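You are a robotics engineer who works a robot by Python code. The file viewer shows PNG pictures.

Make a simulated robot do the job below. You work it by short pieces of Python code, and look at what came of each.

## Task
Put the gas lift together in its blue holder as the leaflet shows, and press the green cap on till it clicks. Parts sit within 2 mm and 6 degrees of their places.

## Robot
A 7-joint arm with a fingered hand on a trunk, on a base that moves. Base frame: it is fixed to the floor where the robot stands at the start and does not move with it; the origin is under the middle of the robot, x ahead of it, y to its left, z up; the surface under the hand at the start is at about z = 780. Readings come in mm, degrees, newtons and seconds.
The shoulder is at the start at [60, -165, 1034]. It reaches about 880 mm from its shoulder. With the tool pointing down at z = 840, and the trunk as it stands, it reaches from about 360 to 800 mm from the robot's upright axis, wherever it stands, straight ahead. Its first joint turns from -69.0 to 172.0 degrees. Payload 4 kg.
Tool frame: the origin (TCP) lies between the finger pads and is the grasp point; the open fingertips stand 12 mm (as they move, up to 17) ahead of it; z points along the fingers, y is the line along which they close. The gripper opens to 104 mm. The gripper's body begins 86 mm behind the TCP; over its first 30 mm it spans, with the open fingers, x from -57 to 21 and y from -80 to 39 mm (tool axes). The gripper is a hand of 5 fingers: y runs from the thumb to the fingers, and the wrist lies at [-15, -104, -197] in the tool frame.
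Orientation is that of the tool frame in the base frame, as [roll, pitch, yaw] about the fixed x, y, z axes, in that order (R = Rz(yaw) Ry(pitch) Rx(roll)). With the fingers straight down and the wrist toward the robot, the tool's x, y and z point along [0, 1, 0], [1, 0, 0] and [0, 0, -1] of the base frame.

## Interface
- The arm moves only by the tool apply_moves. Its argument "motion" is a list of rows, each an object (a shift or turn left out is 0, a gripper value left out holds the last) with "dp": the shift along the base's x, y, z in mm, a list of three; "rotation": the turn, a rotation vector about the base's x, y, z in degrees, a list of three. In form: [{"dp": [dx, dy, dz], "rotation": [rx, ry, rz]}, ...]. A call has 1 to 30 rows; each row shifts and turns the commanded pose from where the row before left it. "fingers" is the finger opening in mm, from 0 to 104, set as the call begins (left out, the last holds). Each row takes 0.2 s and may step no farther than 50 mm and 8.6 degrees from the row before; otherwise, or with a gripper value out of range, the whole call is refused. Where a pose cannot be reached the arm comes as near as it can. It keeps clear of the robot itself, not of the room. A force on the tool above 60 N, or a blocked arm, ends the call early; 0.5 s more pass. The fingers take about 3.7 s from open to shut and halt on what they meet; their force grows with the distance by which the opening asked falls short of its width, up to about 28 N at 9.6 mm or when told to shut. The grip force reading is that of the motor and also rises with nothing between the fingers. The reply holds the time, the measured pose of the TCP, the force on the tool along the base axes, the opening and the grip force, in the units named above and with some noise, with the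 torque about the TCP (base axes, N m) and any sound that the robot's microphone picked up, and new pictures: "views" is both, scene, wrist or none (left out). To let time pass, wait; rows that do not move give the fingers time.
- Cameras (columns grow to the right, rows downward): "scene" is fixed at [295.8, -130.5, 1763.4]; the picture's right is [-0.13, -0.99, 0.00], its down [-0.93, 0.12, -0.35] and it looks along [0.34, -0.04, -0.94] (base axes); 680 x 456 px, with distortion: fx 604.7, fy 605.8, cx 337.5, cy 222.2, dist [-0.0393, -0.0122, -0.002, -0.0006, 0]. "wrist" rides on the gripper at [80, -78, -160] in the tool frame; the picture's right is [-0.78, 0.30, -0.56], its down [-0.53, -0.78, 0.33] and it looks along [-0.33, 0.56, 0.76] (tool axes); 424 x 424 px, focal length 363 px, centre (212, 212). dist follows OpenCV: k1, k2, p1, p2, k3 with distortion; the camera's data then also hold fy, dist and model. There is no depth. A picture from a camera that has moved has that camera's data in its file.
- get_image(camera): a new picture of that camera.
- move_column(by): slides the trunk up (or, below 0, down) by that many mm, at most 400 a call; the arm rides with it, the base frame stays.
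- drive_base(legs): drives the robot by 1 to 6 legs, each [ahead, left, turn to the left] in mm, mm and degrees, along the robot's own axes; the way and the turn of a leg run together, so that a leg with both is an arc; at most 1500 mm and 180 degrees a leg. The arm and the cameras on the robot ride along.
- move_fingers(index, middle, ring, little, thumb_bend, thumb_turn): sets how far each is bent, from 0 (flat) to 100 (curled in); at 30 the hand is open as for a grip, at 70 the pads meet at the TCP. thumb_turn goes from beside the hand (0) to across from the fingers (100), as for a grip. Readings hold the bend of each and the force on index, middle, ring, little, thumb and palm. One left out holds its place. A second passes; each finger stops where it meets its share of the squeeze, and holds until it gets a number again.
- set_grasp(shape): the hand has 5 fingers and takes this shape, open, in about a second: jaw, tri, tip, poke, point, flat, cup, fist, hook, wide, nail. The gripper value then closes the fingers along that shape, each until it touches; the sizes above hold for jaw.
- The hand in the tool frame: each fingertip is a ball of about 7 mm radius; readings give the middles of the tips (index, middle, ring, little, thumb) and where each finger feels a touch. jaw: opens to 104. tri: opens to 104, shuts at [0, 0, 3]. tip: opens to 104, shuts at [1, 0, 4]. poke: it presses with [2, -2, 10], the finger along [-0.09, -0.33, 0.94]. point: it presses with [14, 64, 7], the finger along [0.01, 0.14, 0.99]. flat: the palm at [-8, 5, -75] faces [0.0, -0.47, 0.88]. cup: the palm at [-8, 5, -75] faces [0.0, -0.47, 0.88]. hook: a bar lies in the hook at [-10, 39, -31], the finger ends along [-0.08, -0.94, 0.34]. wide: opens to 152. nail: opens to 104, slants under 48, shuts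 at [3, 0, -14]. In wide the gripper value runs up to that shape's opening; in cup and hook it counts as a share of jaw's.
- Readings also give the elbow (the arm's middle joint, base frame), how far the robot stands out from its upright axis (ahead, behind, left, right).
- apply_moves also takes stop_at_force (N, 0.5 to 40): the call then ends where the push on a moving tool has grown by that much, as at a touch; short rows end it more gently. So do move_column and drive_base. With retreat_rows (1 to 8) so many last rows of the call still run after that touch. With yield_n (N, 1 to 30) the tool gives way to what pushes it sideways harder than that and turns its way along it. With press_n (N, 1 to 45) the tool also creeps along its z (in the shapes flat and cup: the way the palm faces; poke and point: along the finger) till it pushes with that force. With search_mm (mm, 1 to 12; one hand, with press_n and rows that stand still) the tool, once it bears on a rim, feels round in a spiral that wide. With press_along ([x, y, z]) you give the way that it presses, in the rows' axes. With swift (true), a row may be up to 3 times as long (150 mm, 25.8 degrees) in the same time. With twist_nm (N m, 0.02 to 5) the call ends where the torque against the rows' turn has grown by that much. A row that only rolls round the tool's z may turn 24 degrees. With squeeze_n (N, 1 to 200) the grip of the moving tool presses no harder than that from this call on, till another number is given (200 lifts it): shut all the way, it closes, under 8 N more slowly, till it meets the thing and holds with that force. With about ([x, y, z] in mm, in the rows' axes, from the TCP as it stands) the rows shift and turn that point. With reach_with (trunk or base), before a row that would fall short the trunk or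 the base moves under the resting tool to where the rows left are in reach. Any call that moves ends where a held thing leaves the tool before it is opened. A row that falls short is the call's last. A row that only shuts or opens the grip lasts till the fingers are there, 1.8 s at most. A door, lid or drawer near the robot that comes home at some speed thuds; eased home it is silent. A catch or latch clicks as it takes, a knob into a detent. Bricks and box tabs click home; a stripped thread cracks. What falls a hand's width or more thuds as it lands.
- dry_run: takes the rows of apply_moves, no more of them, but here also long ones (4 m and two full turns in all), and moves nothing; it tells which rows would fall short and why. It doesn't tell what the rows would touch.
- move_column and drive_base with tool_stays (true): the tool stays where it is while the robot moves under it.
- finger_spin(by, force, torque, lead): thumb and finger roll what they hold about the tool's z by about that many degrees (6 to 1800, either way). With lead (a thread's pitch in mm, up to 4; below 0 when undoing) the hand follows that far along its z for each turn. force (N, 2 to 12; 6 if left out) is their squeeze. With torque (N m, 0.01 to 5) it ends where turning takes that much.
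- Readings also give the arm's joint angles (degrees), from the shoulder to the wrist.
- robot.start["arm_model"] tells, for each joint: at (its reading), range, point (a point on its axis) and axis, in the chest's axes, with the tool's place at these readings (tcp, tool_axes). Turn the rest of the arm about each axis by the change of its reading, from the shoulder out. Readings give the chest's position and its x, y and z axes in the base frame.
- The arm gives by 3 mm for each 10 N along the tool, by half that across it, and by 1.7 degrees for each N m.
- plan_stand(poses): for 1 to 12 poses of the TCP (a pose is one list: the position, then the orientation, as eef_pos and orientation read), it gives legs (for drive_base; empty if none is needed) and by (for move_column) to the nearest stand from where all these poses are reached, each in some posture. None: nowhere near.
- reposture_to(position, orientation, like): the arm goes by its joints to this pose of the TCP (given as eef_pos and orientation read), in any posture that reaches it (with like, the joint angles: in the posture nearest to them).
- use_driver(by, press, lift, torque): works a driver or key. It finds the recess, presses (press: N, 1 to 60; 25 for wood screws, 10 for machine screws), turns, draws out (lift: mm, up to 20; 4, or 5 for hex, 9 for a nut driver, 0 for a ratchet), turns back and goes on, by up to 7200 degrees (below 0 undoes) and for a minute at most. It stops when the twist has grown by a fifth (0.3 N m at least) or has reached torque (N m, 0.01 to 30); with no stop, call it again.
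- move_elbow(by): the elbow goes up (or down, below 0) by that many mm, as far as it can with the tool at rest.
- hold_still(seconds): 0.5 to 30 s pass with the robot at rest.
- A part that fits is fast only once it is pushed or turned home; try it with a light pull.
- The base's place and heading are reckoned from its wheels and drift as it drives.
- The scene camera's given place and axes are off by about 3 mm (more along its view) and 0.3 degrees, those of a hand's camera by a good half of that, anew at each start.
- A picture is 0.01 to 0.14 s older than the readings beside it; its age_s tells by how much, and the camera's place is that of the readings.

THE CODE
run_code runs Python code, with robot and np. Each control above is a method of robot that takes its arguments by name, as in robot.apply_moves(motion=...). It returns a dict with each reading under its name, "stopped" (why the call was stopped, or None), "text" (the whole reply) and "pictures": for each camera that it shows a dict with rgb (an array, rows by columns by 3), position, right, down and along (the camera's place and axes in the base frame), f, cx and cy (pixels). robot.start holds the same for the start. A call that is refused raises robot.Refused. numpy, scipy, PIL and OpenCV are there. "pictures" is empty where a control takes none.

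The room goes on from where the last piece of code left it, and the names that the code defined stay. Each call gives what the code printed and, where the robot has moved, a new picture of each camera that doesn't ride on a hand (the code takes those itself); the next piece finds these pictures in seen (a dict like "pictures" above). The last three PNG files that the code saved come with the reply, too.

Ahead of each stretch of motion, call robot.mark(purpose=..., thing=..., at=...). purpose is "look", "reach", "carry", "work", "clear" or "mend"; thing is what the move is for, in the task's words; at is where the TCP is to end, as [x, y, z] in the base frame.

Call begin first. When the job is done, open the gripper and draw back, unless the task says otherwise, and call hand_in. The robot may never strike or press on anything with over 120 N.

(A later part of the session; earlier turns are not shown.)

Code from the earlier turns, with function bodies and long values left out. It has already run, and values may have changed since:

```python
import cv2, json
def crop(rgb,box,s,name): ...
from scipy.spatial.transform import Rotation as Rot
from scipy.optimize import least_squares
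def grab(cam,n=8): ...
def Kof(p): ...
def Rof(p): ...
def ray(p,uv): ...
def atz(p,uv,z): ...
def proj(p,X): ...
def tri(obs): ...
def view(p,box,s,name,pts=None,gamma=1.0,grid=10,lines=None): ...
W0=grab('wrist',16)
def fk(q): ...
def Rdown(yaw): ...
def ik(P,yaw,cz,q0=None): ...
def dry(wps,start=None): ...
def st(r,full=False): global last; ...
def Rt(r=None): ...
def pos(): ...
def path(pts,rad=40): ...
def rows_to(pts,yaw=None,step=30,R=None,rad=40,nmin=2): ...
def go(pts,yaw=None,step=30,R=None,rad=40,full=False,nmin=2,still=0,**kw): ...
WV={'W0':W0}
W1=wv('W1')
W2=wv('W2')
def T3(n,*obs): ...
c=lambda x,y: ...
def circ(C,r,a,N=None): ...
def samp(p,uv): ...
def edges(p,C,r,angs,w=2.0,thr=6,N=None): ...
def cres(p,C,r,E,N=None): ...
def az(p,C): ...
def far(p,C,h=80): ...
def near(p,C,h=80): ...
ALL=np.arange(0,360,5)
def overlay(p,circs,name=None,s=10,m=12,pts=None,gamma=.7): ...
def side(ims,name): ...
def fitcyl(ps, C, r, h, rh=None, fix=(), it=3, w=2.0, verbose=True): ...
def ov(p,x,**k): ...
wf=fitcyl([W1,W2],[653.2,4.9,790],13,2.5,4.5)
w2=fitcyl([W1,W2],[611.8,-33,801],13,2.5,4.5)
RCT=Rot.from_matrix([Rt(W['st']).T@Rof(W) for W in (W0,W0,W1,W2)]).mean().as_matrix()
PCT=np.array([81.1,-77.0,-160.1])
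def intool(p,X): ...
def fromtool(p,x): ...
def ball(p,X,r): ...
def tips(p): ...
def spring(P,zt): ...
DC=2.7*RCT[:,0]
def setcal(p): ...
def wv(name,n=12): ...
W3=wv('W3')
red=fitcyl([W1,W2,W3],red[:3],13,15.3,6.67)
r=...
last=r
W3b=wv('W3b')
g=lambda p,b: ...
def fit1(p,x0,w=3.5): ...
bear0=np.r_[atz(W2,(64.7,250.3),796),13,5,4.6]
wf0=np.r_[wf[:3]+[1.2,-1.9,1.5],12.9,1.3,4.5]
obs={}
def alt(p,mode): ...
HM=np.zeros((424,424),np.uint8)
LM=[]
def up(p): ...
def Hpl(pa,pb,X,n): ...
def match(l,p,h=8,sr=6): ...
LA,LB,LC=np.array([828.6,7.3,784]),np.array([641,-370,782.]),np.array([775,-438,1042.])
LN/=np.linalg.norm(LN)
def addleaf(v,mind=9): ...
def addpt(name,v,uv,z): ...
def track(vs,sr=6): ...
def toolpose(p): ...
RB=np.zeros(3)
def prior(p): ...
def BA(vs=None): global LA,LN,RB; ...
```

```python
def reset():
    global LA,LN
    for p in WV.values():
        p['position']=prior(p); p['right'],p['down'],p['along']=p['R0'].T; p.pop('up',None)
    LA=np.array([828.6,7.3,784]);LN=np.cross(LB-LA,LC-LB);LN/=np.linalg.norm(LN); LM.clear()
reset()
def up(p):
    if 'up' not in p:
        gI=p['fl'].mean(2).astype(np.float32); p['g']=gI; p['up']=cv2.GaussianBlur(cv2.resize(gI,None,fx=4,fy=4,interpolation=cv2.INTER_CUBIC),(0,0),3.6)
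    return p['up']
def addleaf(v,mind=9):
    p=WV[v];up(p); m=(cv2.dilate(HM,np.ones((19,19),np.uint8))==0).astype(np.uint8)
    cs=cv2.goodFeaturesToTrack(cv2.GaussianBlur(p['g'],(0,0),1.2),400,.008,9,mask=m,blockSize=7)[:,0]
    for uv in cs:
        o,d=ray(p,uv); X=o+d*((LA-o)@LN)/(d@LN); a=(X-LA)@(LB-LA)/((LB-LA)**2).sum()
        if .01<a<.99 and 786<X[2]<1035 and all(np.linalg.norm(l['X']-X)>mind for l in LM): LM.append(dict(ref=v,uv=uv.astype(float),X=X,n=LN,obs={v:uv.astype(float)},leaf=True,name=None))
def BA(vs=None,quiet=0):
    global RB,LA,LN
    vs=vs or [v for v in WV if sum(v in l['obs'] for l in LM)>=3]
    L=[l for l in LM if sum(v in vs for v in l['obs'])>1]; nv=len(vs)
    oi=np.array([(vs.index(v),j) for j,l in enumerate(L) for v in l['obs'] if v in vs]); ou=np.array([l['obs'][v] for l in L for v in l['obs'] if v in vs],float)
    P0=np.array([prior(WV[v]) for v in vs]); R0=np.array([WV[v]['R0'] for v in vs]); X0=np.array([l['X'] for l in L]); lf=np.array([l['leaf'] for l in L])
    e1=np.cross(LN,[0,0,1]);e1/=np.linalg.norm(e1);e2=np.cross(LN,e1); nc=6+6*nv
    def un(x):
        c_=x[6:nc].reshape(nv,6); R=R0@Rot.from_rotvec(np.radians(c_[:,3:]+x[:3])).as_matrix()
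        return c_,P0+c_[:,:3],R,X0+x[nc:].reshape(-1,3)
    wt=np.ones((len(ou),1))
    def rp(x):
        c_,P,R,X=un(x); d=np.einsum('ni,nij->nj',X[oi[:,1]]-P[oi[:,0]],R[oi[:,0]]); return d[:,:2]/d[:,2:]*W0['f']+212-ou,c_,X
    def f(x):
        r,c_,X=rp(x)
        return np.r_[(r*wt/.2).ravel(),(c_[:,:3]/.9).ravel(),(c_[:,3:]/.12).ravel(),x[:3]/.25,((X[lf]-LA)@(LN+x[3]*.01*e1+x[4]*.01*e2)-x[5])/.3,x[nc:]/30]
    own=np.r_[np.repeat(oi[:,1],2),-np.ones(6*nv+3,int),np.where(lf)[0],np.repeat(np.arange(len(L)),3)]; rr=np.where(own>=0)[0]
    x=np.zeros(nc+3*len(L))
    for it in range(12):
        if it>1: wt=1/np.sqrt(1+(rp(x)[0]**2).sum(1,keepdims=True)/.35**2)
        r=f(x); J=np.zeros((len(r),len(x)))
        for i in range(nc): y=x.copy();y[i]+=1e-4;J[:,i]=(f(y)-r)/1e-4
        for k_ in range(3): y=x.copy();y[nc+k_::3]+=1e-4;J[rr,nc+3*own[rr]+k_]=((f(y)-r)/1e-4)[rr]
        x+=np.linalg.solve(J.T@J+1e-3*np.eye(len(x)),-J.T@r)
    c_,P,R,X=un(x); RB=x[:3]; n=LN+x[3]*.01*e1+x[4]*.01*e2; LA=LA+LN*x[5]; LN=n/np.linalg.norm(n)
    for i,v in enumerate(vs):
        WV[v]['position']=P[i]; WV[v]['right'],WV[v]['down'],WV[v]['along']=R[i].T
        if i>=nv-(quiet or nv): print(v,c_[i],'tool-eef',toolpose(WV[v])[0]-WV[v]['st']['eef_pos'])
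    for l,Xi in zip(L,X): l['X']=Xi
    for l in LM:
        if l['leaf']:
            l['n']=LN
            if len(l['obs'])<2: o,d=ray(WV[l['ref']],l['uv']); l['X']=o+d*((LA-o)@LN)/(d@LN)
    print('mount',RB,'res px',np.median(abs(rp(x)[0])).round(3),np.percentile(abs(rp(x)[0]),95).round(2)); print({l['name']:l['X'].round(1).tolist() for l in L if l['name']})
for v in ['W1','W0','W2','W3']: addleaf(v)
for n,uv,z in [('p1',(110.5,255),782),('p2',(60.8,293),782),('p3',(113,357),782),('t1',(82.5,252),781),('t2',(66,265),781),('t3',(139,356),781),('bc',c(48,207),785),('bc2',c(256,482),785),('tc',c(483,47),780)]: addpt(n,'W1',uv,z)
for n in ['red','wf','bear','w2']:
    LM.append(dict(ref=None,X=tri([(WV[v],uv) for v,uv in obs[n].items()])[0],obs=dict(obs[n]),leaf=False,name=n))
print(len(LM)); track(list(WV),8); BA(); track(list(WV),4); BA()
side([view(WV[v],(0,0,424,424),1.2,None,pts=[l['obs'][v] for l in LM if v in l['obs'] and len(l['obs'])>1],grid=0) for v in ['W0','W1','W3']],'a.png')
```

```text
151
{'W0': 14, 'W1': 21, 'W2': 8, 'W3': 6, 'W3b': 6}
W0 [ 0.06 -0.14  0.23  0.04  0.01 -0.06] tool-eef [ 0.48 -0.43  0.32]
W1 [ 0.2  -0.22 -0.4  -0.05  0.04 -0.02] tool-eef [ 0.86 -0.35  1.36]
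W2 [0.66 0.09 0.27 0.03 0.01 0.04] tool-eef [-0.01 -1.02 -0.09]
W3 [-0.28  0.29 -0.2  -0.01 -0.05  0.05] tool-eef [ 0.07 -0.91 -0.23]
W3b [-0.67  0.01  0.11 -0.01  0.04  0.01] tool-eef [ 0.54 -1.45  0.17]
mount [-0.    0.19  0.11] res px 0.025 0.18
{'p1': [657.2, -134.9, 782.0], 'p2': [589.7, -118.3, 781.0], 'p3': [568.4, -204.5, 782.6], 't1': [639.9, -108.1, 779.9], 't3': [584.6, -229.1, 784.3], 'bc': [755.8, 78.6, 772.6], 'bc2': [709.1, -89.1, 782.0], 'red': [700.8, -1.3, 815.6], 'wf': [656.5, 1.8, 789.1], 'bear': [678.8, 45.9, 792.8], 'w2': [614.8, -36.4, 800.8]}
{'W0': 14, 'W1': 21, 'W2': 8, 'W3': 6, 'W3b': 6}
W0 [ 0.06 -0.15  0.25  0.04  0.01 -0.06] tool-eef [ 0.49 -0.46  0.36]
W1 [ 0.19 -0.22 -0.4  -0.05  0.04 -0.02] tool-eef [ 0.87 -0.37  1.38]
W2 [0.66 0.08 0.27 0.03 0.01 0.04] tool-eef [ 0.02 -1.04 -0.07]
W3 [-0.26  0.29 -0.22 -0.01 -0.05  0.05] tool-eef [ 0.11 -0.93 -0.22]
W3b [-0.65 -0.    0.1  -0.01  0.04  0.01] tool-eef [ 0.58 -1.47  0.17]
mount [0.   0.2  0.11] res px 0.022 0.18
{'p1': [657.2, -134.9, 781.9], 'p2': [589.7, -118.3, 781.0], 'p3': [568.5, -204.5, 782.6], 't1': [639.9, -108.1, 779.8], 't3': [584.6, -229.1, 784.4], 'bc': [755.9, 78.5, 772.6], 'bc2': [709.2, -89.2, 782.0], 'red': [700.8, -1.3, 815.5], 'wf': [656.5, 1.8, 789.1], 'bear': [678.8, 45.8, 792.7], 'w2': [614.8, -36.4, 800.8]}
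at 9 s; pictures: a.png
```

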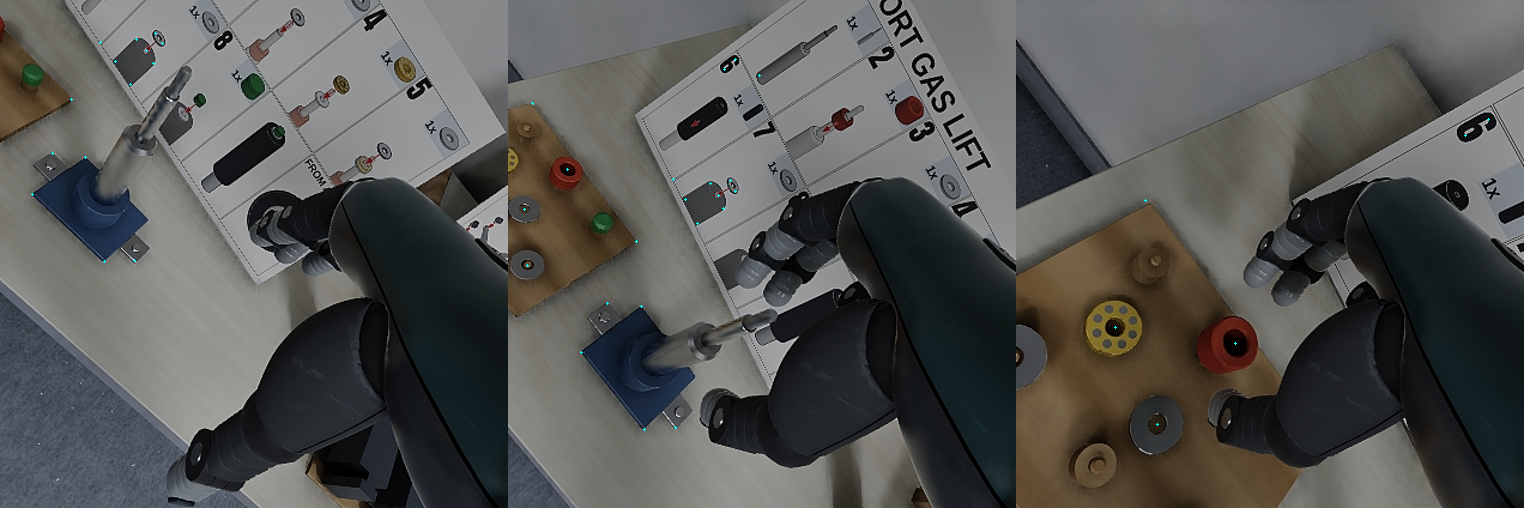

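```python
def rel(d,n=2,still=1,rot=(0,0,0),full=False,**kw):
    t=(np.arange(n)+.5)/n; v=np.minimum(1,np.minimum(t,1-t)/.3); v/=v.sum()
    return st(robot.apply_moves(motion=[{'dp':[float(x) for x in np.array(d)*k],'rotation':[float(x) for x in np.array(rot)*k]} for k in v]+[{'dp':[0,0,0]}]*still,**kw),full)
def lm(n): return [l for l in LM if l['name']==n][0]
LM[:]=[l for l in LM if l['name']!='bc']
rel([2.1,-0.8,-25],n=3,stop_at_force=4)
W4=wv('W4')
DIM={'red':(13.1,15,6.7),'wf':(12.7,1.3,4.5),'bear':(12.6,5,4.6),'w2':(12.9,1.3,4.6),'w1':(12.9,1.3,4.6)}
def seepart(n,v,w=3.5):
    l=lm(n); x=fit1(WV[v],np.r_[l['X'],DIM[n]],w); l['obs'][v]=proj(WV[v],x[:3])[0]; print(n,v,x); return x
xs=[seepart(n,'W4',5) for n in ['red','wf','bear']]
track(['W4']); BA()
print('red in tool',intool(W4,lm('red')['X']))
view(W4,(60,180,280,400),4.5,'a.png',gamma=.7,pts=np.vstack([tips(W4)]+[proj(W4,circ(lm(n)['X'],DIM[n][0],ALL)) for n in ['red','wf','bear']]))
```

```text
t 10.3 pos [700.1, 0.1, 813.5] ori [179.9, -0.1, 100.1] F [-0.8, -0.1, 0.2] gap 47.6 ff [0.1, 0.0, 0.0, 0.0, 0.0, 0.0] stop None
   > joints allow a turn about the tool's z of: [80.0, -80.0]
W4 tool by cam [699.15  -0.99 812.68] [179.94  -0.22 100.24]
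red W4 [700.21  -0.47 815.54  13.11  15.     6.7 ]
wf W4 [656.06   2.45 789.08  12.87   1.3    4.5 ]
bear W4 [678.07  46.45 792.73  12.66   5.     4.6 ]
{'W4': 5}
Traceback (most recent call last):
  File "code16", line 13, in <module>
    track(['W4']); BA()
                   ~~^^
  File "code15", line 23, in BA
    P0=np.array([prior(WV[v]) for v in vs]); R0=np.array([WV[v]['R0'] for v in vs]); X0=np.array([l['X'] for l in L]); lf=np.array([l['leaf'] for l in L])
                 ~~~~~^^^^^^^
  File "code14", line 59, in prior
    R=p['R0']@RCT.T; a=p['pos0']+R@DC
      ~^^^^^^
KeyError: 'R0'
at 10 s; pictures: scene
```

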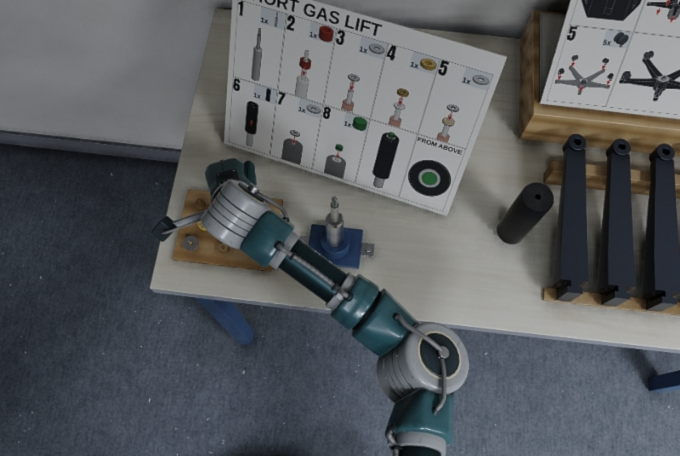

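```python
def wv(name,n=12):
    p=grab('wrist',n); p['st']={k:v for k,v in last.items() if k!='pictures'}; WV[name]=p; setcal(p); p['R0']=Rof(p)
    p['right'],p['down'],p['along']=(p['R0']@Rot.from_rotvec(np.radians(RB)).as_matrix()).T
    t,R=toolpose(p); print(name,'tool by cam',t,Rot.from_matrix(R).as_euler('xyz',degrees=True)); return p
W4['R0']=Rof(W4); BA()
print('red in tool',intool(W4,lm('red')['X']))
view(W4,(60,180,280,400),4.5,'a.png',gamma=.7,pts=np.vstack([tips(W4)]+[proj(W4,circ(lm(n)['X'],DIM[n][0],ALL)) for n in ['red','wf','bear']]))
```

```text
W0 [ 0.01 -0.12  0.26  0.03  0.01 -0.04] tool-eef [ 0.38 -0.42  0.34]
W1 [ 0.2  -0.28 -0.42 -0.04  0.03  0.02] tool-eef [ 0.84 -0.37  1.31]
W2 [0.66 0.16 0.16 0.03 0.02 0.03] tool-eef [ 0.01 -0.97 -0.18]
W3 [-0.21  0.35 -0.33 -0.02 -0.05  0.02] tool-eef [ 0.1  -0.88 -0.37]
W3b [-0.62 -0.02  0.09 -0.01  0.01 -0.02] tool-eef [ 0.53 -1.41  0.09]
W4 [-0.04 -0.08  0.23  0.    0.02  0.  ] tool-eef [-0.71 -1.64 -0.25]
mount [-0.01  0.18  0.09] res px 0.023 0.13
{'p1': [657.3, -134.9, 781.6], 'p2': [589.8, -118.2, 780.7], 'p3': [568.4, -204.5, 782.2], 't1': [640.0, -108.0, 779.5], 't3': [584.6, -229.1, 784.0], 'bc2': [709.3, -89.1, 781.6], 'red': [700.7, -1.2, 815.6], 'wf': [656.4, 1.9, 789.2], 'bear': [678.8, 45.9, 792.3], 'w2': [614.8, -36.3, 800.9]}
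red in tool [ 0.08  1.39 -2.3 ]
at 10 s; pictures: a.png
```

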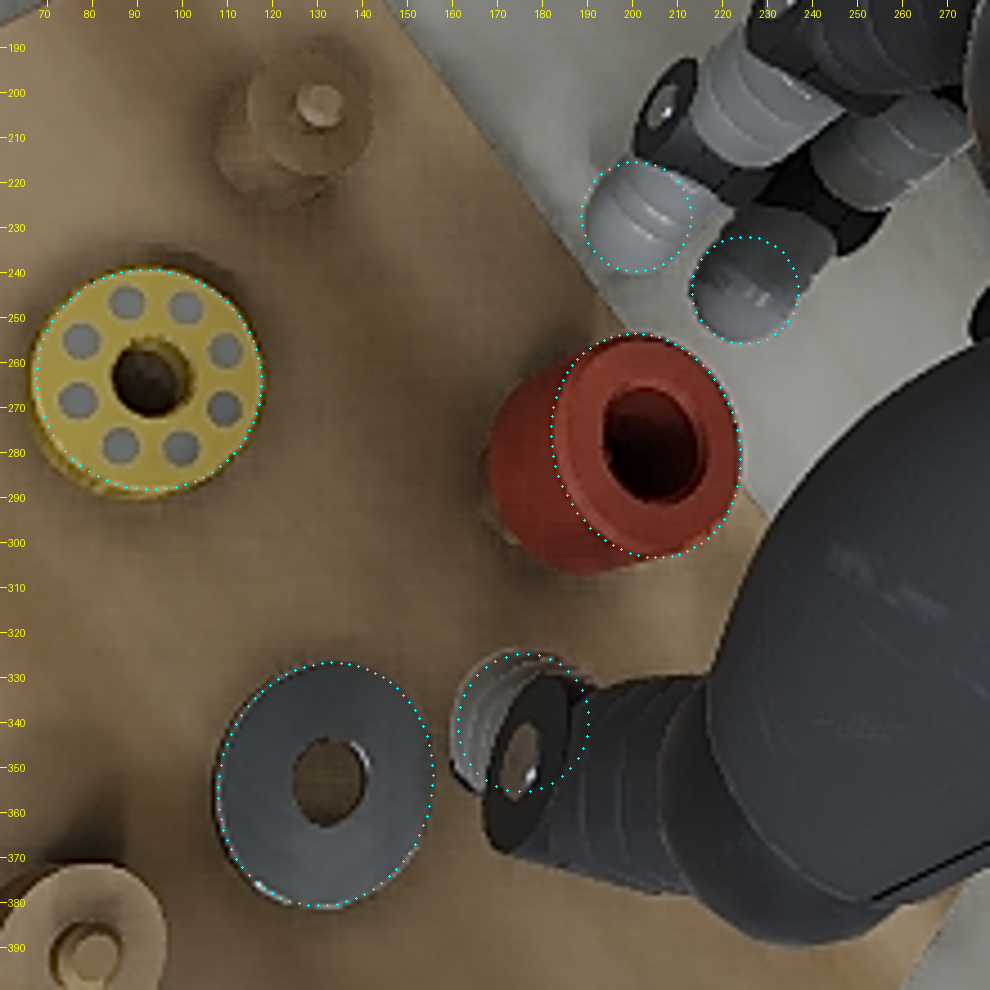

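```python
st(robot.apply_moves(motion=[{'dp':[0,0,0]}],fingers=0,squeeze_n=8),True)
W5=wv('W5')
view(W5,(140,210,260,350),7,'a.png',gamma=.7,pts=np.vstack([tips(W5)]+[proj(W5,circ(lm(n)['X'],DIM[n][0],ALL)) for n in ['red','wf']]))
```

```text
time: 12.5
eef_pos: [700.1, 0.2, 813.7]
orientation: [179.9, -0.1, 100.1]
force: [-0.2, 0.8, 0.1]
mean force: [0.1, -0.06, 0.22]
moment: [0.01, -0.01, 0.01]
finger_gap: 19.0
finger_force: 6.6
shape: tri
bend: [64.0, 63.0, 98.0, 100.0, 62.0, 100.0]
finger forces: [3.9, 2.2, 0.1, 0.0, 5.6, 0.0]
fingertips: [[9.1, 14.9, 3.8], [-9.4, 15.9, 4.4], [-25.6, -6.5, -60.7], [-35.3, -8.2, -66.7], [0.4, -17.5, 2.9]]
touch: [[6.4, 10.2, 3.9], [-6.8, 10.9, 3.8], -, -, [-1.1, -12.9, 2.7]]
joint angles: [72.5, 18.5, -64.2, 73.8, 44.8, -74.3, 39.1]
elbow: [377.7, -254.3, 945.5]
joints allow a turn about the tool's z of: [80.0, -80.0]
trunk travel left (down, up): [-529.0, 381.0]
robot x, y, heading: [2.2, -0.6, 0.1]
stands out: [757.0, 240.0, 240.0, 337.0]
chest position: [2.8, -2.3, 1034.4]
chest axes: [[1.0, 0.0, -0.0034], [0.0, 1.0, 0.0016], [0.0034, -0.0016, 1.0]]
W5 tool by cam [699.41  -1.41 813.24] [179.79  -0.16 100.08]
at 12 s; pictures: scene, a.png
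```

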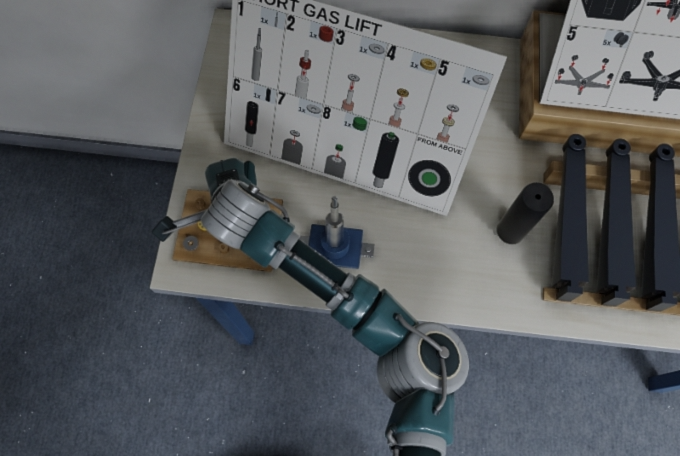

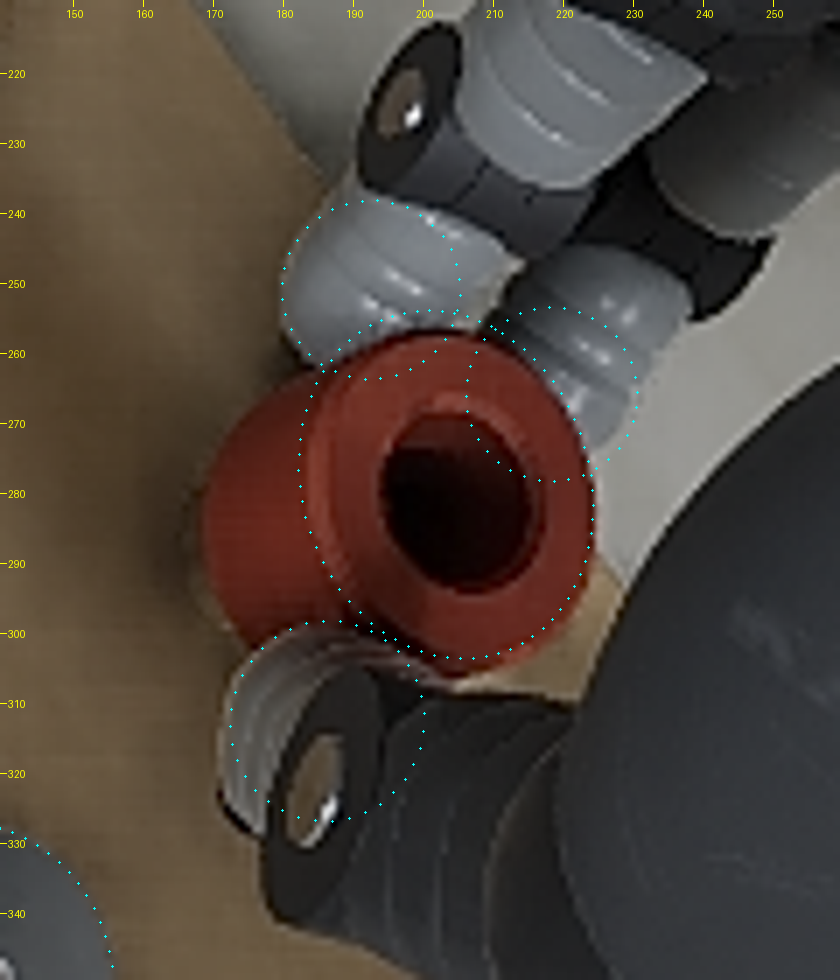

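```python
def touchcirc(r=None):
    T=np.array([t for t in (r or last)['touch'] if t is not None and not isinstance(t,str)],float)
    A=np.c_[2*T[:,:2],np.ones(len(T))]; s=np.linalg.lstsq(A,(T[:,:2]**2).sum(1),rcond=None)[0]; return s[:2],np.sqrt(s[2]+s[:2]@s[:2]),T[:,2]
print(touchcirc())
x=fit1(W5,np.r_[lm('red')['X']+[-1.5,-1,0],DIM['red']]); print(intool(W5,x[:3]))
PIN=T3('pin',(W0,(155,58)),(W1,(219.7,262.5)))
robot.mark(purpose='carry',thing='red buffer',at=[612,-169,928])
p0=pos()
go([p0+[0,0,60],[675,-50,1000],[625,-145,1035],[611.7,-168.7,1020]],yaw=100,step=32,rad=45,still=2,full=True)
W6=wv('W6'); print(touchcirc())
track(['W6']); BA()
view(W6,(0,0,424,424),2.4,'a.png',gamma=.7,grid=20,pts=[l['obs']['W6'] for l in LM if 'W6' in l['obs']])
view(W6,(100,235,240,335),9,'b.png',gamma=.7,pts=np.vstack([proj(W6,circ(C_,r_,ALL[::3])) for C_,r_ in spring(PIN[:2],PIN[2])]))
```

```text
(array([-0.77, -0.24]), np.float64(12.665328529599785), array([3.9, 3.8, 2.7]))
[-0.84  0.28 -2.31]
pin [ 610.8  -169.52  994.06] [-0.05  0.01  0.05 -0.01]
time: 15.8
eef_pos: [612.3, -168.4, 1018.8]
orientation: [180.0, 0.0, 100.0]
force: [0.4, -0.2, 0.4]
mean force: [-0.37, -0.02, 0.02]
moment: [0.0, 0.01, -0.03]
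finger_gap: 18.2
finger_force: 7.9
shape: tri
bend: [64.0, 64.0, 100.0, 100.0, 62.0, 100.0]
finger forces: [5.2, 2.1, 0.0, 0.0, 7.3, 0.0]
fingertips: [[9.1, 14.9, 3.8], [-9.8, 16.5, 3.3], [-25.4, -4.6, -63.8], [-37.1, -5.8, -70.8], [0.5, -17.8, 2.9]]
touch: [[6.9, 10.6, 4.0], [-6.1, 11.5, 3.0], -, -, [0.2, -12.8, 2.7]]
joint angles: [85.1, 41.3, -49.4, 92.5, 64.7, -96.5, 29.9]
elbow: [327.1, -379.1, 1025.6]
joints allow a turn about the tool's z of: [130.0, -100.0]
trunk travel left (down, up): [-529.0, 381.0]
robot x, y, heading: [2.2, -0.6, 0.1]
stands out: [669.0, 240.0, 240.0, 462.0]
chest position: [2.7, -3.8, 1034.5]
chest axes: [[1.0, 0.0001, -0.0029], [-0.0001, 1.0, 0.0027], [0.0029, -0.0027, 1.0]]
W6 tool by cam [ 612.94 -171.51 1019.66] [179.87   0.2  100.06]
(array([-0.36,  0.02]), np.float64(12.832935230146358), array([4. , 3. , 2.7]))
{'W6': 68}
W0 [ 0.16 -0.37  0.26  0.06  0.02 -0.06] tool-eef [ 0.49 -0.53  0.25]
W1 [ 0.58 -0.77 -0.5  -0.01 -0.    0.03] tool-eef [ 1.11 -0.58  1.05]
W2 [0.82 0.11 0.12 0.04 0.03 0.03] tool-eef [ 0.03 -0.91 -0.33]
W3 [-0.12  0.33 -0.34 -0.01 -0.05  0.03] tool-eef [ 0.05 -0.79 -0.5 ]
W3b [-0.53 -0.04  0.09 -0.01  0.01 -0.02] tool-eef [ 0.47 -1.31 -0.05]
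W4 [ 0.   -0.08  0.24  0.01  0.03 -0.01] tool-eef [-0.8  -1.52 -0.37]
W6 [-0.94  0.81  0.16 -0.07  0.    0.02] tool-eef [-0.65 -2.33  0.84]
mount [-0.03  0.12  0.09] res px 0.017 0.11
{'p1': [657.6, -134.7, 780.8], 'p2': [589.9, -118.0, 779.9], 'p3': [568.8, -204.5, 781.1], 't1': [639.9, -107.9, 779.3], 't2': [615.6, -103.2, 782.9], 't3': [584.6, -229.0, 783.8], 'bc2': [708.9, -89.0, 781.9], 'red': [700.6, -1.1, 815.5], 'wf': [656.3, 2.0, 789.2], 'bear': [678.8, 46.0, 792.1], 'w2': [614.7, -36.2, 800.9]}
at 16 s; pictures: scene, a.png, b.png
```

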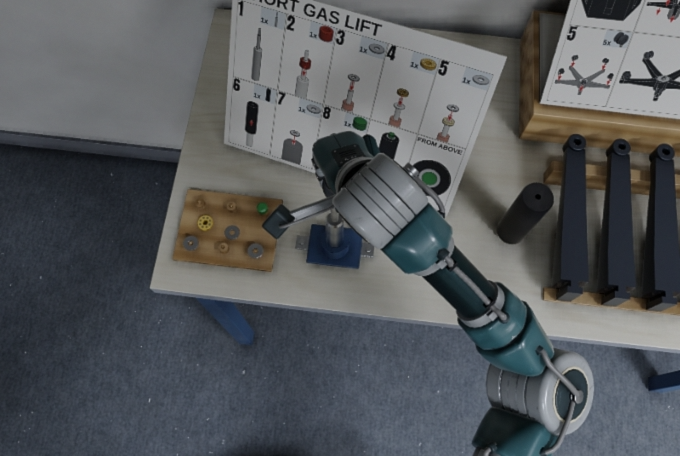

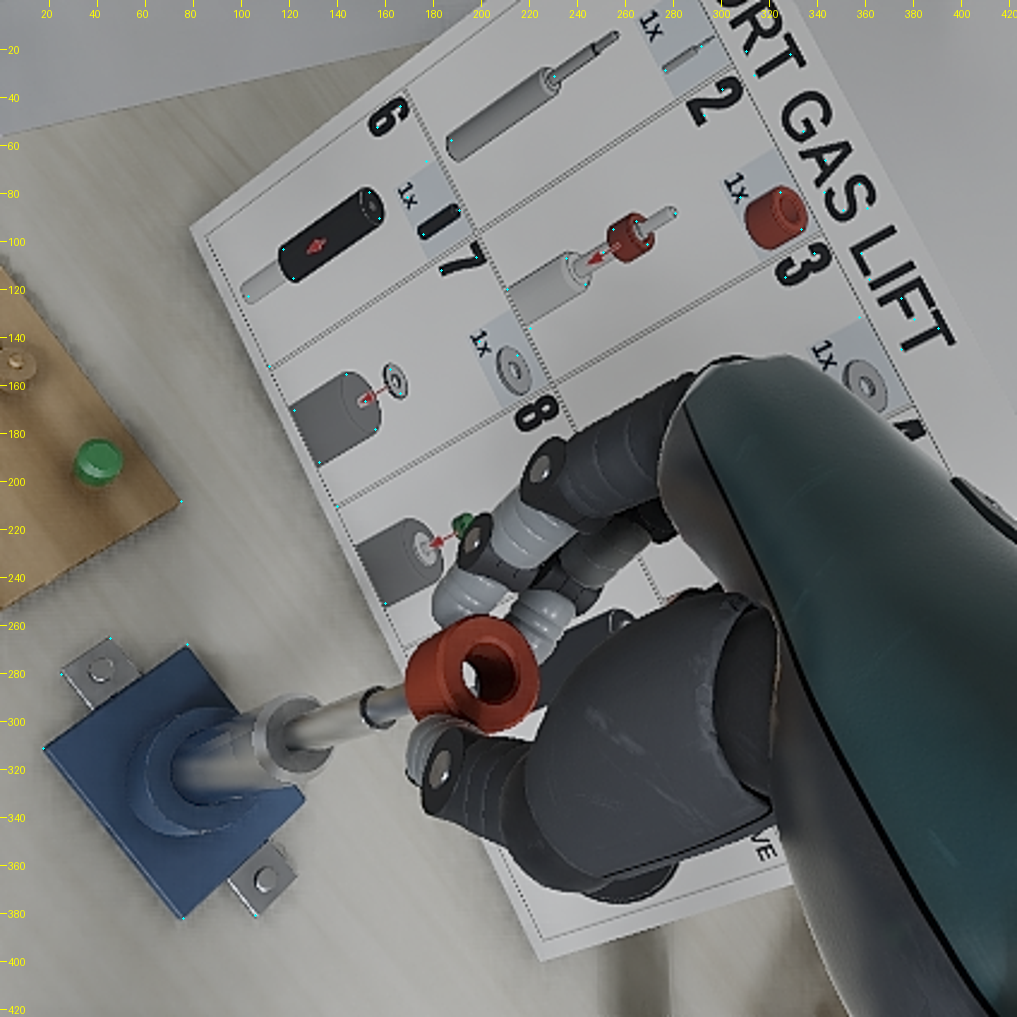

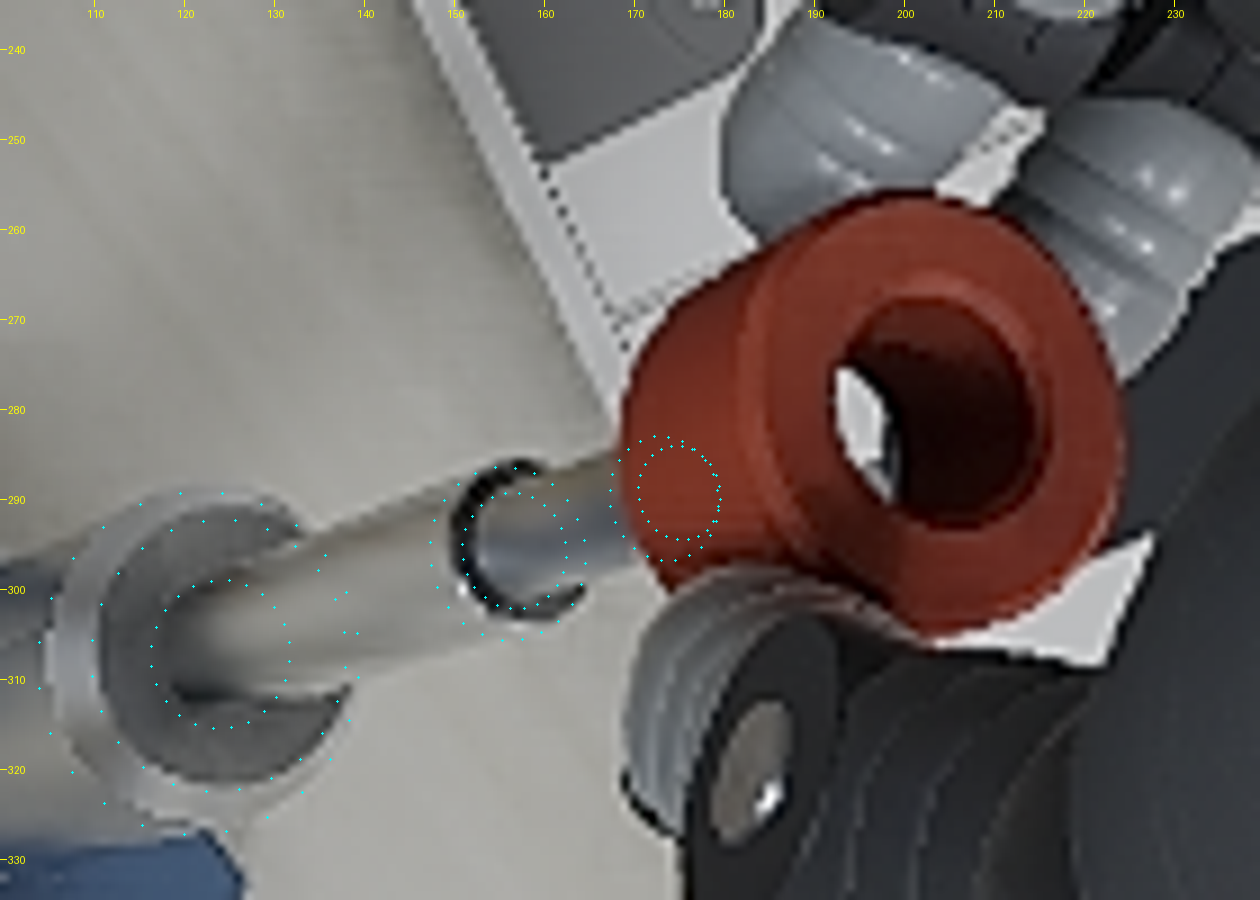

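```python
def fitc(p,C,r,angs,w=2.5,fixr=False,N=None,thr=6,it=4):
    x=np.r_[C[:2],r].astype(float); z=C[2]
    for k in range(it):
        E=edges(p,(*x[:2],z),x[2],angs,w if k==0 else min(w,1.0),N=N,thr=thr)
        s=least_squares(lambda y:np.r_[cres(p,(*y[:2],z),y[2],E,N),(y[2]-r)*(100 if fixr else .01)],x,loss='soft_l1',f_scale=.2,diff_step=1e-5); x=s.x
    return np.r_[x[:2],z],x[2],E,np.median(abs(s.fun))
def sil(p,P,r,zs,w=2.):
    # lateral offset (mm, + to the left as seen) and radius of an upright cylinder from its two outlines
    out=[];pts=[]
    for sgn in (1,-1):
        o=[]
        for z in zs:
            C=np.r_[P[:2],z]; d=(C-p['position'])[:2]; d/=np.linalg.norm(d); e=np.array([-d[1],d[0],0])
            s=np.arange(-w,w+.01,.05); uv=proj(p,C+(sgn*r+s)[:,None]*e); I=samp(p,uv); g=np.linalg.norm(I[12:]-I[:-12],axis=1); i=g.argmax()
            if g[i]>12: o.append(sgn*r+s[i+6]); pts.append(uv[i+6])
        out.append(np.median(o) if o else np.nan)
    return (out[0]+out[1])/2,(out[0]-out[1])/2,e,pts
ims=[]
for v in ['W0','W1','W6']:
    p=WV[v]; P=np.array([611.2,-169.4])
    a=fitc(p,np.r_[P,915],10.7,near(p,np.r_[P,915],110),w=1.5)
    b=fitc(p,np.r_[P,970],5.4,near(p,np.r_[P,970],115),w=1.5)
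    h0=atz(p,{'W0':(86,160),'W1':(123,300),'W6':(83,322)}[v],810)
    s1=sil(p,P,4,np.arange(978,984 if v=='W6' else 990,1.),1.2); s2=sil(p,P,5.5,np.arange(938,964,1.),1.2)
    print(v,'cyl',a[0],a[1].round(2),a[3].round(2),'sh',b[0],b[1].round(2),b[3].round(2),'pin',np.round(s1[:2],2),'rod',np.round(s2[:2],2),s1[2])
    ims.append(overlay(p,[a[:2],b[:2],((*P,993),4)],pts=np.vstack([a[2],b[2],s1[3],s2[3]]),s=6,m=4))
    obs.setdefault('cyl',{})[v]=proj(p,a[0])[0]; obs.setdefault('sh',{})[v]=proj(p,b[0])[0]
side(ims,'a.png')
for n in ['cyl','sh']: T3(n,*[(WV[v],uv) for v,uv in obs[n].items()])
x=fit1(W6,np.r_[fromtool(W6,[-.4,0,-2.3]),DIM['red']]); print('buffer',x,intool(W6,x[:3])); ov(W6,x,name='b.png')
```

```text
W0 cyl [ 611.47 -169.94  915.  ] 11.41 0.1 sh [ 611.53 -170.14  970.  ] 5.72 0.2 pin [-0.75  3.85] rod [-0.6  5.8] [-0.02  1.    0.  ]
W1 cyl [ 611.82 -169.81  915.  ] 11.47 0.1 sh [ 611.82 -169.86  970.  ] 5.69 0.2 pin [-0.27  3.9 ] rod [-0.02  5.5 ] [0.55 0.83 0.  ]
W6 cyl [ 611.92 -169.7   915.  ] 11.41 0.1 sh [ 611.95 -169.8   970.  ] 5.72 0.1 pin [0.06 3.86] rod [0.21 5.76] [0.58 0.81 0.  ]
cyl [ 612.16 -169.96  914.23] [ 0.04 -0.02 -0.1  -0.05  0.06  0.08]
sh [ 612.26 -170.1   969.27] [-0.05 -0.01 -0.04 -0.05  0.11  0.07]
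buffer [ 612.09 -170.9  1021.94   13.02   15.      6.7 ] [-0.24  0.4  -2.3 ]
at 16 s; pictures: a.png, b.png
```

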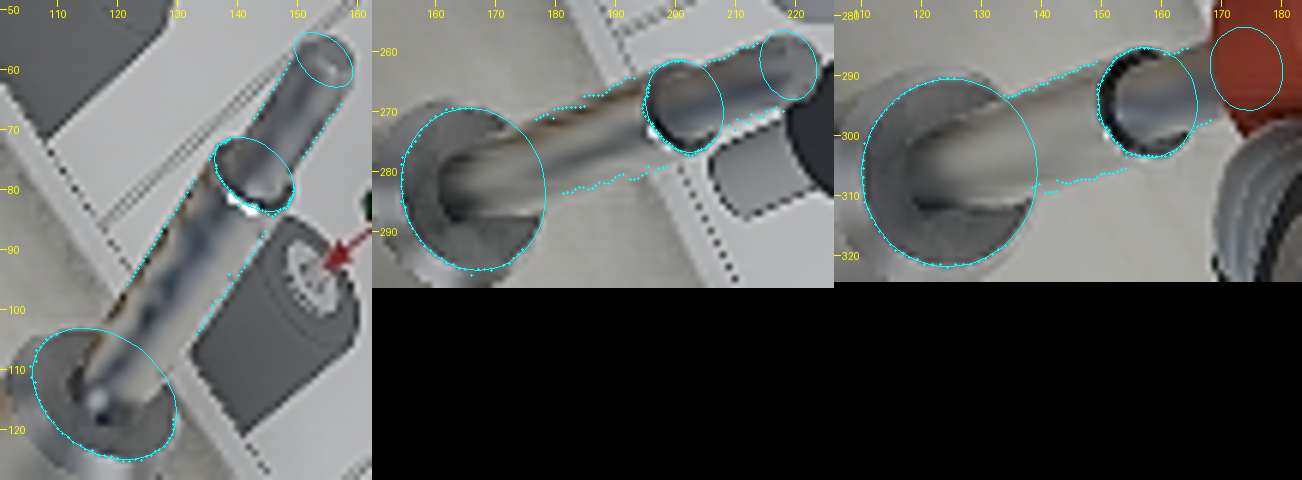

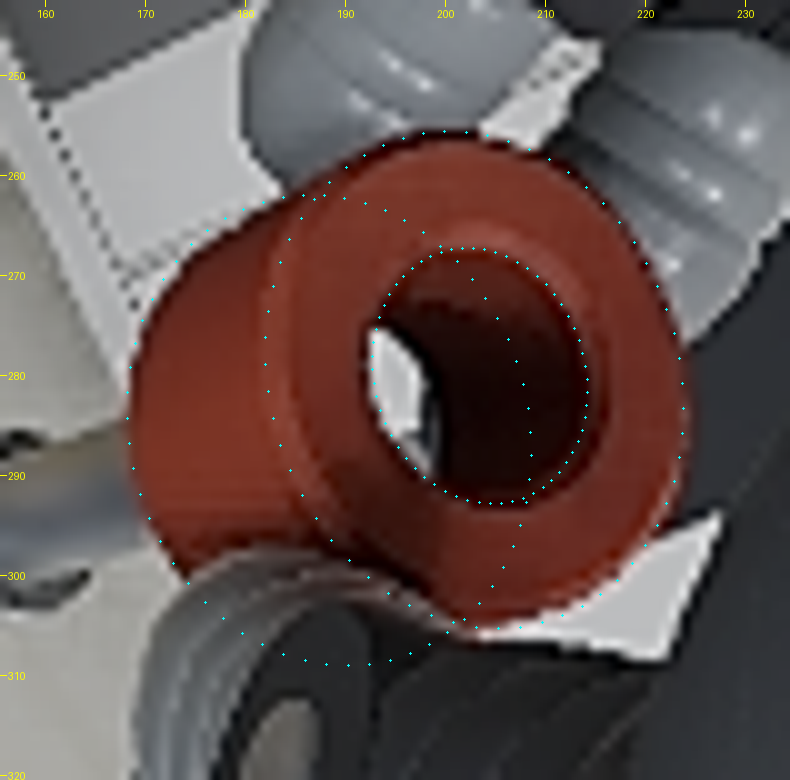

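```python
for n in ['cyl','sh']: LM.append(dict(ref=None,X=tri([(WV[v],uv) for v,uv in obs[n].items()])[0],obs=dict(obs[n]),leaf=False,name=n))
addleaf('W6')
rel([.3,.85,-32],n=4,still=1,stop_at_force=3)
W7=wv('W7')
def seespring(v,names=('cyl','sh')):
    p=WV[v]
    for n in names:
        l=lm(n); a=fitc(p,l['X'],{'cyl':11.45,'sh':5.72}[n],near(p,l['X'],110),w=2); l['obs'][v]=proj(p,a[0])[0]; print(n,a[0],a[1].round(2),a[3].round(2))
track(['W7']); BA(quiet=1); seespring('W7',['cyl']); BA(quiet=1)
x=fit1(W7,np.r_[fromtool(W7,[-.24,0.4,-2.3]),DIM['red']],w=1.5); print('buffer',x,intool(W7,x[:3])); print(touchcirc())
view(W7,(100,235,240,335),9,'b.png',gamma=.7,pts=np.vstack([proj(W7,circ((612.2,-170.1,z_),r_,ALL[::3])) for z_,r_ in [(993,3),(992,4)]]))
```

```text
t 17.6 pos [612.2, -168.1, 985.8] ori [-179.9, 0.0, 100.0] F [-0.1, -0.4, -0.4] gap 18.7 ff [5.3, 2.3, 0.1, 0.1, 7.8, 0.0] stop None
   > touch: [[6.8, 10.1, 3.4], [-7.2, 11.3, 2.9], -, -, [0.4, -13.1, 3.4]]
   > joints allow a turn about the tool's z of: [130.0, -110.0]
W7 tool by cam [ 611.94 -170.84  986.37] [179.98   0.25  99.95]
{'W7': 63}
W7 [-0.16  0.35  0.44  0.02 -0.04 -0.02] tool-eef [-0.51 -2.2   0.89]
mount [-0.04  0.08  0.1 ] res px 0.017 0.11
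{'p1': [657.7, -134.7, 780.3], 'p2': [589.8, -118.0, 779.7], 'p3': [568.6, -204.5, 780.9], 't1': [639.6, -107.9, 779.3], 't2': [615.1, -103.0, 784.1], 't3': [584.6, -229.0, 783.3], 'bc2': [708.5, -89.1, 781.9], 'red': [700.5, -1.0, 815.3], 'wf': [656.2, 2.1, 789.1], 'bear': [678.7, 46.0, 792.0], 'w2': [614.6, -36.2, 800.8], 'cyl': [612.2, -170.0, 913.8], 'sh': [612.3, -170.2, 968.9]}
cyl [ 612.05 -169.95  913.85] 11.44 0.09
W7 [-0.06  0.3   0.51  0.01 -0.05 -0.02] tool-eef [-0.49 -2.22  0.91]
mount [-0.04  0.07  0.1 ] res px 0.018 0.11
{'p1': [657.6, -134.7, 780.3], 'p2': [589.8, -117.9, 779.7], 'p3': [568.6, -204.5, 780.9], 't1': [639.6, -107.9, 779.3], 't2': [615.0, -102.9, 784.1], 't3': [584.5, -229.0, 783.3], 'bc2': [708.4, -89.1, 781.9], 'red': [700.5, -1.0, 815.3], 'wf': [656.2, 2.1, 789.0], 'bear': [678.6, 46.1, 791.9], 'w2': [614.5, -36.1, 800.8], 'cyl': [612.1, -170.0, 913.8], 'sh': [612.3, -170.2, 968.8]}
buffer [ 612.13 -170.69  989.01   13.08   15.      6.7 ] [-0.45  0.34 -2.3 ]
(array([-1.13, -0.19]), np.float64(12.996691723065867), array([3.4, 2.9, 3.4]))
at 18 s; pictures: scene, b.png
```

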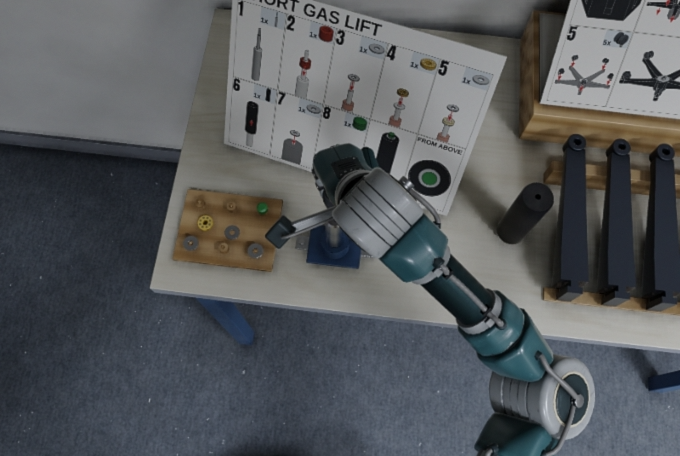

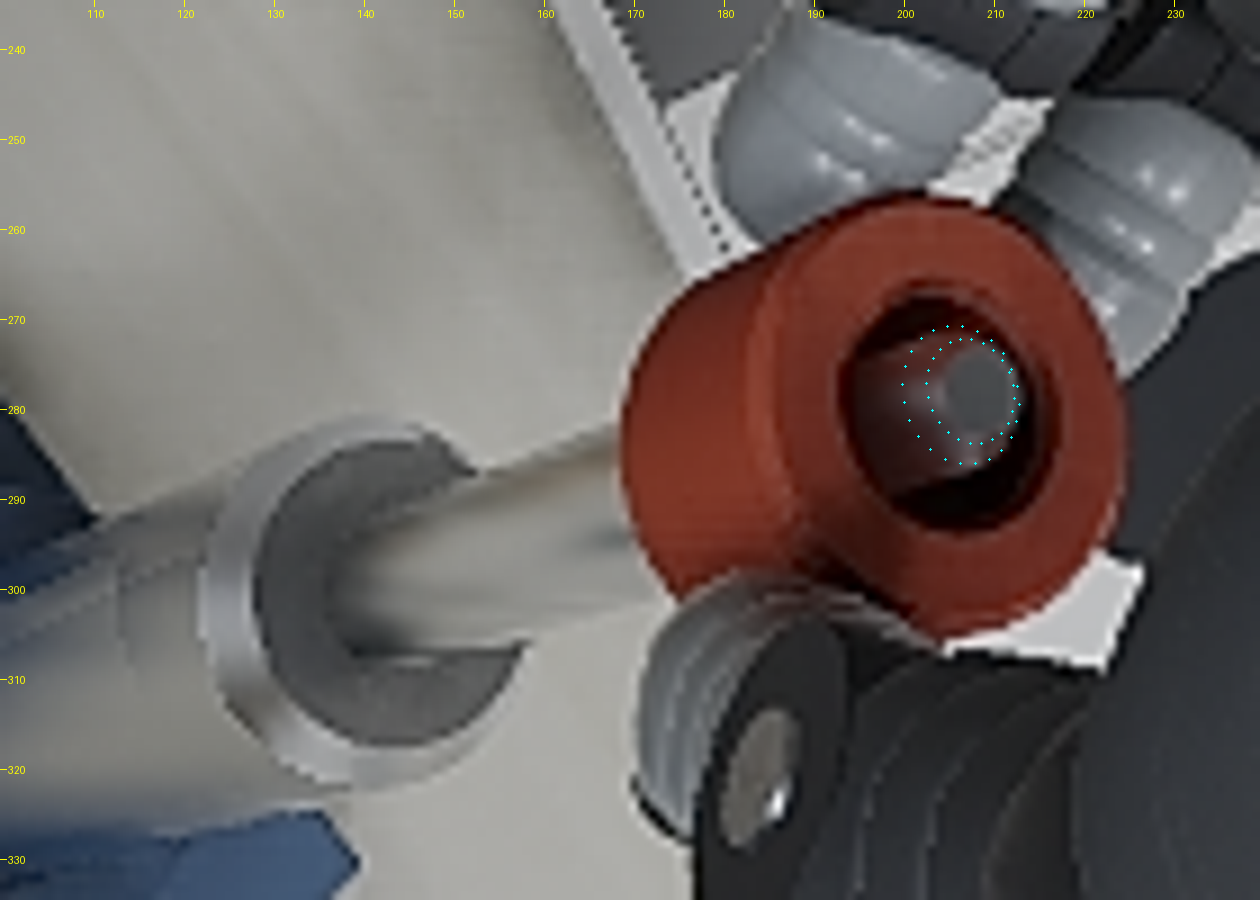

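```python
print(atz(W7,(208.3,277.8),993.8))
rows=[{'dp':[.1,.5,-3]}]+[{'dp':[0,0,-4]}]*2+[{'dp':[0,0,-5]}]*9+[{'dp':[0,0,-2]}]*3
st(robot.apply_moves(motion=rows,stop_at_force=2.5),True)
W8=wv('W8'); view(W8,(60,160,340,400),4,'a.png',gamma=.7)
```

```text
[ 612.17 -170.16  993.8 ]
time: 21.2
eef_pos: [612.7, -169.0, 929.3]
orientation: [-179.9, 0.0, 100.0]
force: [0.2, 0.2, 1.0]
moment: [-0.01, 0.0, 0.01]
finger_gap: 18.7
finger_force: 7.9
shape: tri
bend: [65.0, 64.0, 100.0, 100.0, 62.0, 100.0]
finger forces: [5.4, 2.4, 0.0, 0.0, 7.9, 0.1]
fingertips: [[9.0, 13.5, 4.7], [-9.8, 16.5, 3.3], [-25.4, -4.6, -63.8], [-37.1, -5.8, -70.8], [0.2, -18.0, 2.7]]
touch: [[7.6, 9.4, 3.0], [-6.5, 11.2, 3.3], -, -, [0.0, -13.0, 2.9]]
joint angles: [73.8, 44.8, -50.7, 98.8, 59.9, -88.2, 32.3]
elbow: [304.7, -394.3, 975.8]
joints allow a turn about the tool's z of: [150.0, -120.0]
trunk travel left (down, up): [-530.0, 380.0]
robot x, y, heading: [2.2, -0.6, 0.1]
stands out: [670.0, 240.0, 240.0, 477.0]
chest position: [2.4, -3.9, 1034.5]
chest axes: [[1.0, 0.0, -0.0026], [0.0, 1.0, 0.0028], [0.0026, -0.0028, 1.0]]
stopped in row 15: the force on the tool changed by as much as was asked; the commanded pose now lies on the row's line, as far along as the tool got
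W8 tool by cam [ 612.13 -168.97  928.49] [-179.87    0.19  100.07]
at 21 s; pictures: scene, a.png
```

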